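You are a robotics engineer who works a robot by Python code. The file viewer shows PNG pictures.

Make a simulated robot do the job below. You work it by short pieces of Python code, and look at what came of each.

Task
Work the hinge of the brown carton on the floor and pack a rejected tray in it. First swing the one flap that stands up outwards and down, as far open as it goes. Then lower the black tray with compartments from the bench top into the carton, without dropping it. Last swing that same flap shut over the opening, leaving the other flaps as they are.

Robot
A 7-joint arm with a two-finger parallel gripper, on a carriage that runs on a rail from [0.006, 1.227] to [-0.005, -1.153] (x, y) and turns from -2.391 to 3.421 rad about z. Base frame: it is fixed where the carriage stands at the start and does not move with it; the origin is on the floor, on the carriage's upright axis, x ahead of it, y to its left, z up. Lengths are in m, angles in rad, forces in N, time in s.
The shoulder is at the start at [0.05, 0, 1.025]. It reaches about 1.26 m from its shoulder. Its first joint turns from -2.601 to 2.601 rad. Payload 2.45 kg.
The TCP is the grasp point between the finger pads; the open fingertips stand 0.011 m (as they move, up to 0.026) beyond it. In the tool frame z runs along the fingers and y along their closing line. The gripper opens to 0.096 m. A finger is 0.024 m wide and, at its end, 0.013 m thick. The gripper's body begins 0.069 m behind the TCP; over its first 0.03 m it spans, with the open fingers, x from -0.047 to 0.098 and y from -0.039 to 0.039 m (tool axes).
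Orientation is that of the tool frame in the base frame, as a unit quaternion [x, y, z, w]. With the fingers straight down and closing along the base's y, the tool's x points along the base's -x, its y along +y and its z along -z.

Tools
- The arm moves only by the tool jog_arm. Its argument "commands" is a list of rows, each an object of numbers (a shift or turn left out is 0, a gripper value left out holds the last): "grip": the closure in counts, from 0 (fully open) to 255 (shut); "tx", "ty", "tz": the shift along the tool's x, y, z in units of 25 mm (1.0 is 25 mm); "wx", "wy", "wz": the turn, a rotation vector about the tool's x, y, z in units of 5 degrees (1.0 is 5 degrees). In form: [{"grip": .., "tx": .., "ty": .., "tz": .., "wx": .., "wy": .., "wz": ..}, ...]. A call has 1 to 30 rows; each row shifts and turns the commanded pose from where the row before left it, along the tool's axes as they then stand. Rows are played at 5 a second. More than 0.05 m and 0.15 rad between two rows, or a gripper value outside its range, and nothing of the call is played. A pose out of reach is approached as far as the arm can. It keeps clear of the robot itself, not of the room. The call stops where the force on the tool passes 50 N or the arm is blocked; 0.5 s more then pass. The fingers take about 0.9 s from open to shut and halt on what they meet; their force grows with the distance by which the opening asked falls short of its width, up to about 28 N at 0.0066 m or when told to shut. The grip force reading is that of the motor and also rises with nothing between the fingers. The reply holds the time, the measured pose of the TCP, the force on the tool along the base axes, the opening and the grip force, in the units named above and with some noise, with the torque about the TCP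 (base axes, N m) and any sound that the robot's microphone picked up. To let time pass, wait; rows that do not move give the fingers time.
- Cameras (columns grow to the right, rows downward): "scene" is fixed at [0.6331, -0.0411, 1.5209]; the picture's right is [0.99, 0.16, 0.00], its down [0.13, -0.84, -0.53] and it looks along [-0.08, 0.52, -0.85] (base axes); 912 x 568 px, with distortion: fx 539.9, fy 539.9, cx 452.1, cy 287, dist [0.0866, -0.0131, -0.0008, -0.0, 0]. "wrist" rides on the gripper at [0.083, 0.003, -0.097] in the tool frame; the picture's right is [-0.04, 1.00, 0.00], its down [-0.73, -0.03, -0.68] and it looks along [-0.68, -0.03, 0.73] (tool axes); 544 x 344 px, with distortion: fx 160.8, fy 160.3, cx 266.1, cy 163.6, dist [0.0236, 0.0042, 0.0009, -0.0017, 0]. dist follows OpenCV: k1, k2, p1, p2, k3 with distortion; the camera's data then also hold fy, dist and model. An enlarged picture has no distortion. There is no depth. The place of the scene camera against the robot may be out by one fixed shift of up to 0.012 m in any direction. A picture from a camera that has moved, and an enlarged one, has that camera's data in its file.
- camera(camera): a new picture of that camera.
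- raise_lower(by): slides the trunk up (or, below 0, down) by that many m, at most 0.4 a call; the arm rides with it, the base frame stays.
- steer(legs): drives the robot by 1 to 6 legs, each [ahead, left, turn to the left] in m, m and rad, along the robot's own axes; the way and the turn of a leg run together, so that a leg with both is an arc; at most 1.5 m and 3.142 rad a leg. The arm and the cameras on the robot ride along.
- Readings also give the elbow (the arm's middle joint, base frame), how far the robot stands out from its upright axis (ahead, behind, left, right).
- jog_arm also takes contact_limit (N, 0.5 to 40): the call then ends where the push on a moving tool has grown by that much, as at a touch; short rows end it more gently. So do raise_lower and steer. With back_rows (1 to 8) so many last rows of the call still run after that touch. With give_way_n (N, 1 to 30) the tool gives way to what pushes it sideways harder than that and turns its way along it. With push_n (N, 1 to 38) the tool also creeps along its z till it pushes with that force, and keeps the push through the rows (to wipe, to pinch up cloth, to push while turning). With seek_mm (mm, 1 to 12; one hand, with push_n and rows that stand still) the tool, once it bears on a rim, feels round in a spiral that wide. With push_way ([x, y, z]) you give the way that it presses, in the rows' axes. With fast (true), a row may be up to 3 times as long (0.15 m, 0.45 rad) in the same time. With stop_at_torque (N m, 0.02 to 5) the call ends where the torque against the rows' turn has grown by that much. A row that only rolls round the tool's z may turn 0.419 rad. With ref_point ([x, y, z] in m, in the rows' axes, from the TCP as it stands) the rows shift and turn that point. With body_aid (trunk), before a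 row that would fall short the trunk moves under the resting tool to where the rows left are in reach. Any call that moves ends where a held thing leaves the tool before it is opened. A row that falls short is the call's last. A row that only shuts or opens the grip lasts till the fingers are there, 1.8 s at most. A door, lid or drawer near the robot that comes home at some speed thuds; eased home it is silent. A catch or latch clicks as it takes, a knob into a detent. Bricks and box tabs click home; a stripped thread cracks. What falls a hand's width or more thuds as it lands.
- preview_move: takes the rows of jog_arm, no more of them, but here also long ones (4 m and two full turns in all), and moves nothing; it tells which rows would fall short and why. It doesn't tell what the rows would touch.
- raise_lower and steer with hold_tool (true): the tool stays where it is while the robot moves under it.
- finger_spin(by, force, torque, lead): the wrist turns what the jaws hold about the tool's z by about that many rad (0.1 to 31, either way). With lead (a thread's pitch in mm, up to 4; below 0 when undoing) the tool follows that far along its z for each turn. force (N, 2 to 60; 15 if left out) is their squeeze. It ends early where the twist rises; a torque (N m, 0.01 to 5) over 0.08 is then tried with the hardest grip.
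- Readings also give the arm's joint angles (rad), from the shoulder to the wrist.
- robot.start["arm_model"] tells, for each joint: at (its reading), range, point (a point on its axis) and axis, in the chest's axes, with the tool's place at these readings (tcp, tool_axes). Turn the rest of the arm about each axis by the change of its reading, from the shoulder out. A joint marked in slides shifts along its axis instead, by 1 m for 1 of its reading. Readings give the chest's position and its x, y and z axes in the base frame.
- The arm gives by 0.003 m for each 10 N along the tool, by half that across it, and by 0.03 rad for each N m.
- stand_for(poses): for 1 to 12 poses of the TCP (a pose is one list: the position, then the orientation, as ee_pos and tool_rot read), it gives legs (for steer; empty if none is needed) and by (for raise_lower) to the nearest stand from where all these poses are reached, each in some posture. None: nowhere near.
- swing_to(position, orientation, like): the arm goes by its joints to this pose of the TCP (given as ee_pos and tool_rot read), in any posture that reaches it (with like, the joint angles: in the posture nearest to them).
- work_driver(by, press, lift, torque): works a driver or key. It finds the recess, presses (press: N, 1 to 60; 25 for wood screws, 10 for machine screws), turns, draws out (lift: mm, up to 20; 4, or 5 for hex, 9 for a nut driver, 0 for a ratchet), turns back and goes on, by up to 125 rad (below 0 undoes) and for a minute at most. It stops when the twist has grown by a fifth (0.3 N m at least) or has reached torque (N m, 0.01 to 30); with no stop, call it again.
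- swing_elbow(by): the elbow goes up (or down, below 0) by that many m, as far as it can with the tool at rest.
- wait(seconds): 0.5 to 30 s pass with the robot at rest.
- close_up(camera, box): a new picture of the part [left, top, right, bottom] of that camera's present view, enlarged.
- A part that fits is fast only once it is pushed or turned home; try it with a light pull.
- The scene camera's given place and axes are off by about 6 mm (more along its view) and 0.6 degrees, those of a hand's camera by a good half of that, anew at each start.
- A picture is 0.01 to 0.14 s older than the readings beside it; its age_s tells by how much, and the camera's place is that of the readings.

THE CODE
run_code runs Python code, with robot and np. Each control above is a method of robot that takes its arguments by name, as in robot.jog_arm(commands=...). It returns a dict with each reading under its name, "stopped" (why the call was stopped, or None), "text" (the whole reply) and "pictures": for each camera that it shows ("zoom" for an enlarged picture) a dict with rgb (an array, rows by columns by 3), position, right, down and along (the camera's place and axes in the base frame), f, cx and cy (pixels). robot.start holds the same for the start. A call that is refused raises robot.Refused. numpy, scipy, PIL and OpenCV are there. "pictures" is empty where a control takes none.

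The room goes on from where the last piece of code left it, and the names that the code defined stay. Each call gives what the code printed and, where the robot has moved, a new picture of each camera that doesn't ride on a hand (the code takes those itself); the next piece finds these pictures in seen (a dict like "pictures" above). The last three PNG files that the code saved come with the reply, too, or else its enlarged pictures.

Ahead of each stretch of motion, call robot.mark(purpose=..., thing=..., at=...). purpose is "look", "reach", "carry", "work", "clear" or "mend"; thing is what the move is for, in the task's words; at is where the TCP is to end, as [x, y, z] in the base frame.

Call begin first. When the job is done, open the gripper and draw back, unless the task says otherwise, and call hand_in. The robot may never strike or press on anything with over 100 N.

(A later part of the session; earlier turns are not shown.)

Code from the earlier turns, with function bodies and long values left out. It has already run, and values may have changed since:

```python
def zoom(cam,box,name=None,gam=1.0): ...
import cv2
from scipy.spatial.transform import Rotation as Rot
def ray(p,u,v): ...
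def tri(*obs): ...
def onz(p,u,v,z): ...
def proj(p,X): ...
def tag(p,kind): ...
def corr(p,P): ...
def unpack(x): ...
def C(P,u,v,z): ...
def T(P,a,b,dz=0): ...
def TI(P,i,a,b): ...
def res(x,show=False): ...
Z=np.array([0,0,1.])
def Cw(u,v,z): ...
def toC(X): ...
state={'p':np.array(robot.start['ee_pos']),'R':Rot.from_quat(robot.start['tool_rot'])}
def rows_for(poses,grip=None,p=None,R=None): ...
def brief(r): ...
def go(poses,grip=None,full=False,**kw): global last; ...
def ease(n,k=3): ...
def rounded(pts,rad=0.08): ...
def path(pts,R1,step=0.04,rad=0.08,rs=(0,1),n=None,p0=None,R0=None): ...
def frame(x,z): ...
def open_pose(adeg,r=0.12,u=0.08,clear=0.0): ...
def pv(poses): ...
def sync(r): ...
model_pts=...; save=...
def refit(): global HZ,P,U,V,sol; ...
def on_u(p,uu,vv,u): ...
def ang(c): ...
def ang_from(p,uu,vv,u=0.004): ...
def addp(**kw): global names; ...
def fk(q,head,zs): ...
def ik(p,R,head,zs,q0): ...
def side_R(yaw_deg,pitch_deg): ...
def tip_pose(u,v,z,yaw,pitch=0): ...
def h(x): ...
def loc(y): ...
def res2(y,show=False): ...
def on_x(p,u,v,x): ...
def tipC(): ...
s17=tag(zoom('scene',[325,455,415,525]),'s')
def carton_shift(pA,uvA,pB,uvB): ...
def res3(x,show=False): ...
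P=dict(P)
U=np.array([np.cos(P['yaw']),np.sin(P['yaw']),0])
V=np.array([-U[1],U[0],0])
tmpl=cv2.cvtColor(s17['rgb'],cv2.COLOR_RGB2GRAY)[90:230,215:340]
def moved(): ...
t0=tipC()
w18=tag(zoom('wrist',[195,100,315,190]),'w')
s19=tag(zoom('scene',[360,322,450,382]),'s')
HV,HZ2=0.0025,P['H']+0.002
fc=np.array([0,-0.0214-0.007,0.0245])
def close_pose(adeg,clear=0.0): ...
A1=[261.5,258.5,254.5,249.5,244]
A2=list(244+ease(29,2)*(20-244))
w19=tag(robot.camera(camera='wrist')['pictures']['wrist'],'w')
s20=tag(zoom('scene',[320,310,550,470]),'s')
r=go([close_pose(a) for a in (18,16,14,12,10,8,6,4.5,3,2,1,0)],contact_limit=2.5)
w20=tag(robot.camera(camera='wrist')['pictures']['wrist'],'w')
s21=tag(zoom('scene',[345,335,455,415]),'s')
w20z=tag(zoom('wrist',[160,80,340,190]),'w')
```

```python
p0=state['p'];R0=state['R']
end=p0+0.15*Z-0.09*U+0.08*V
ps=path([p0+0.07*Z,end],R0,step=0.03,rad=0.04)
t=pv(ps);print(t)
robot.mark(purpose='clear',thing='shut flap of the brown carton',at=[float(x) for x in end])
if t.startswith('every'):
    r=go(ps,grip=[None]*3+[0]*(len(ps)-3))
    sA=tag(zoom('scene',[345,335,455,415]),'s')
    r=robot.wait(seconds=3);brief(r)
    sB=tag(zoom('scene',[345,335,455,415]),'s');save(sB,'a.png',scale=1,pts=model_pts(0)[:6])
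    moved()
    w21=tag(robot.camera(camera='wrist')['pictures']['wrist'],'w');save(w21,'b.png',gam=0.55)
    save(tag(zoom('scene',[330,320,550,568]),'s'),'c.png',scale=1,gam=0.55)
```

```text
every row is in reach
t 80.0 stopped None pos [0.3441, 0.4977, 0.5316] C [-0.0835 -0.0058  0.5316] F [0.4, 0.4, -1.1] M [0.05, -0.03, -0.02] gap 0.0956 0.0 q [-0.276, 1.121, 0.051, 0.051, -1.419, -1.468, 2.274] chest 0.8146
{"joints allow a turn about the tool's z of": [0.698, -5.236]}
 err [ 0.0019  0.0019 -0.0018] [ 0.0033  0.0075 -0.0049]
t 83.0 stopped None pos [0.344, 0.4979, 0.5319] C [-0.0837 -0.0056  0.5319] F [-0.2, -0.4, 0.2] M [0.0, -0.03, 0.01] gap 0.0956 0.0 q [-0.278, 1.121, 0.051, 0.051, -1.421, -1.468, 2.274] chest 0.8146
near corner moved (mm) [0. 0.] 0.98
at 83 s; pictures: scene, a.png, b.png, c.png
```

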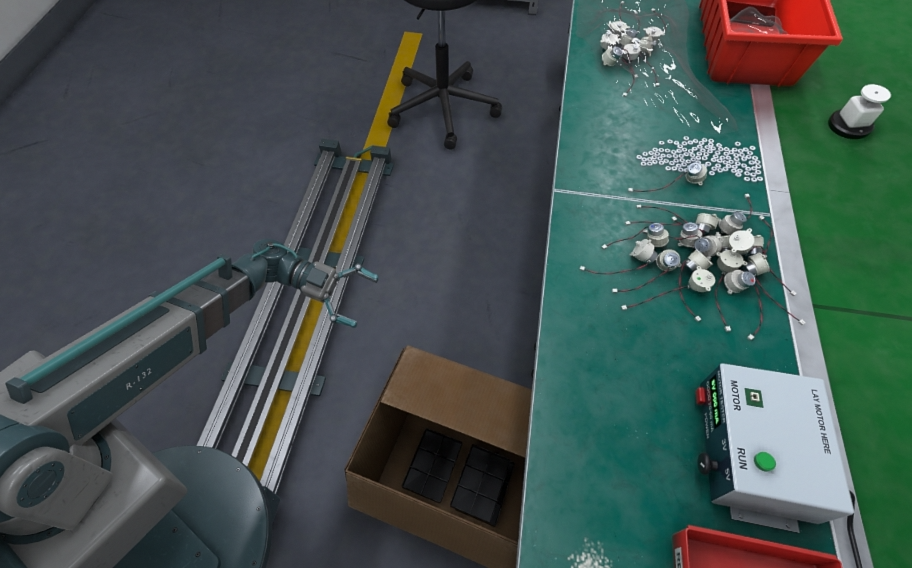

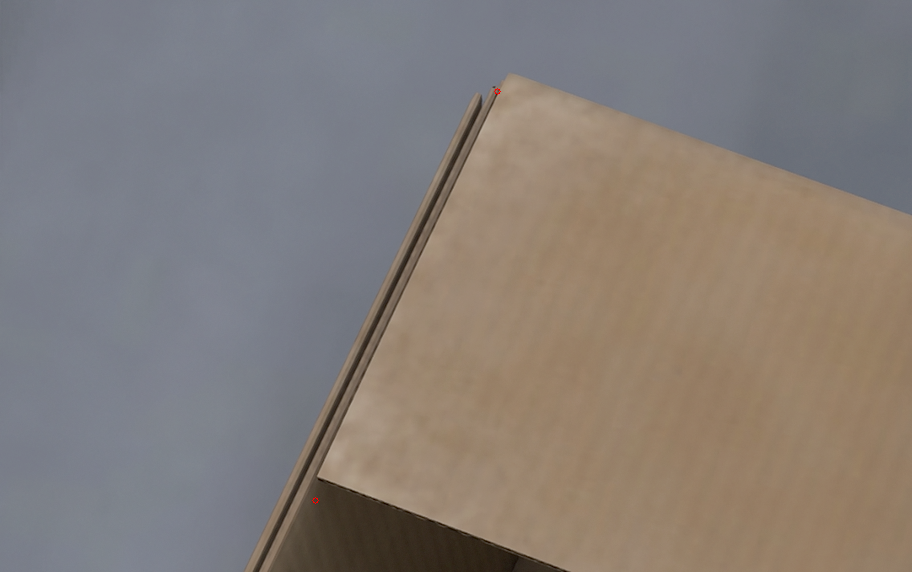

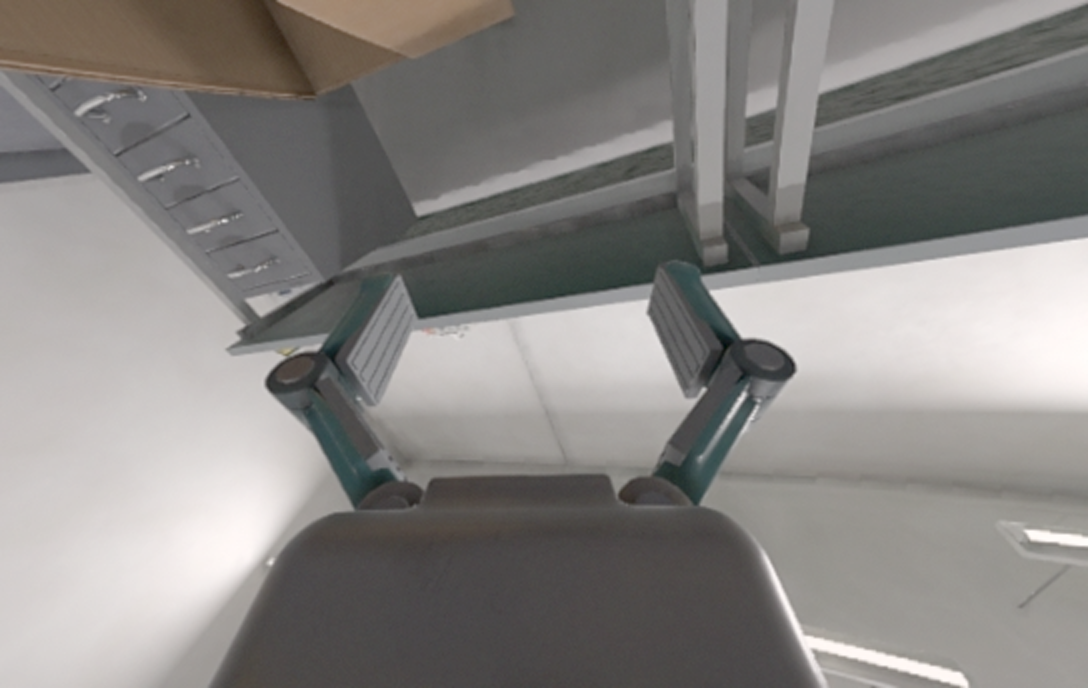

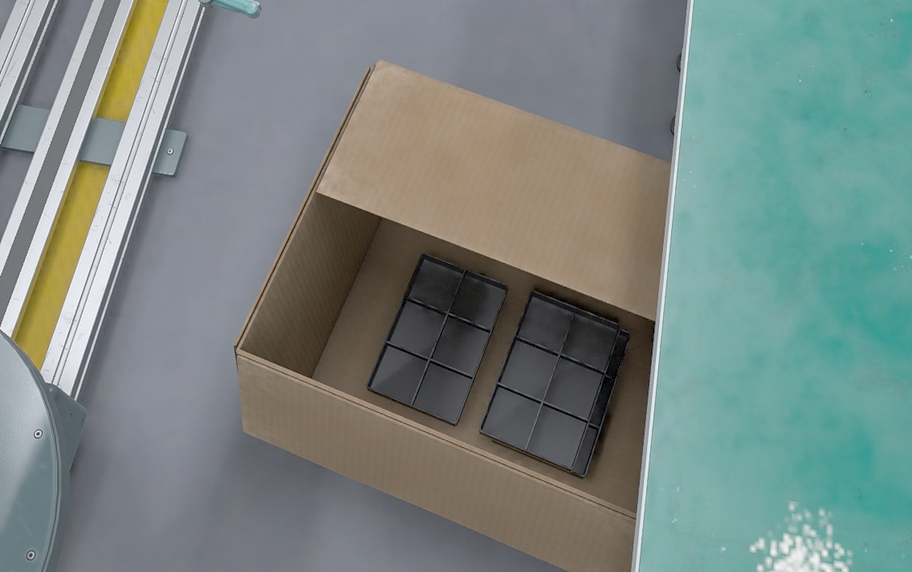

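Request:
hand_in()

```text
Handed in.
```

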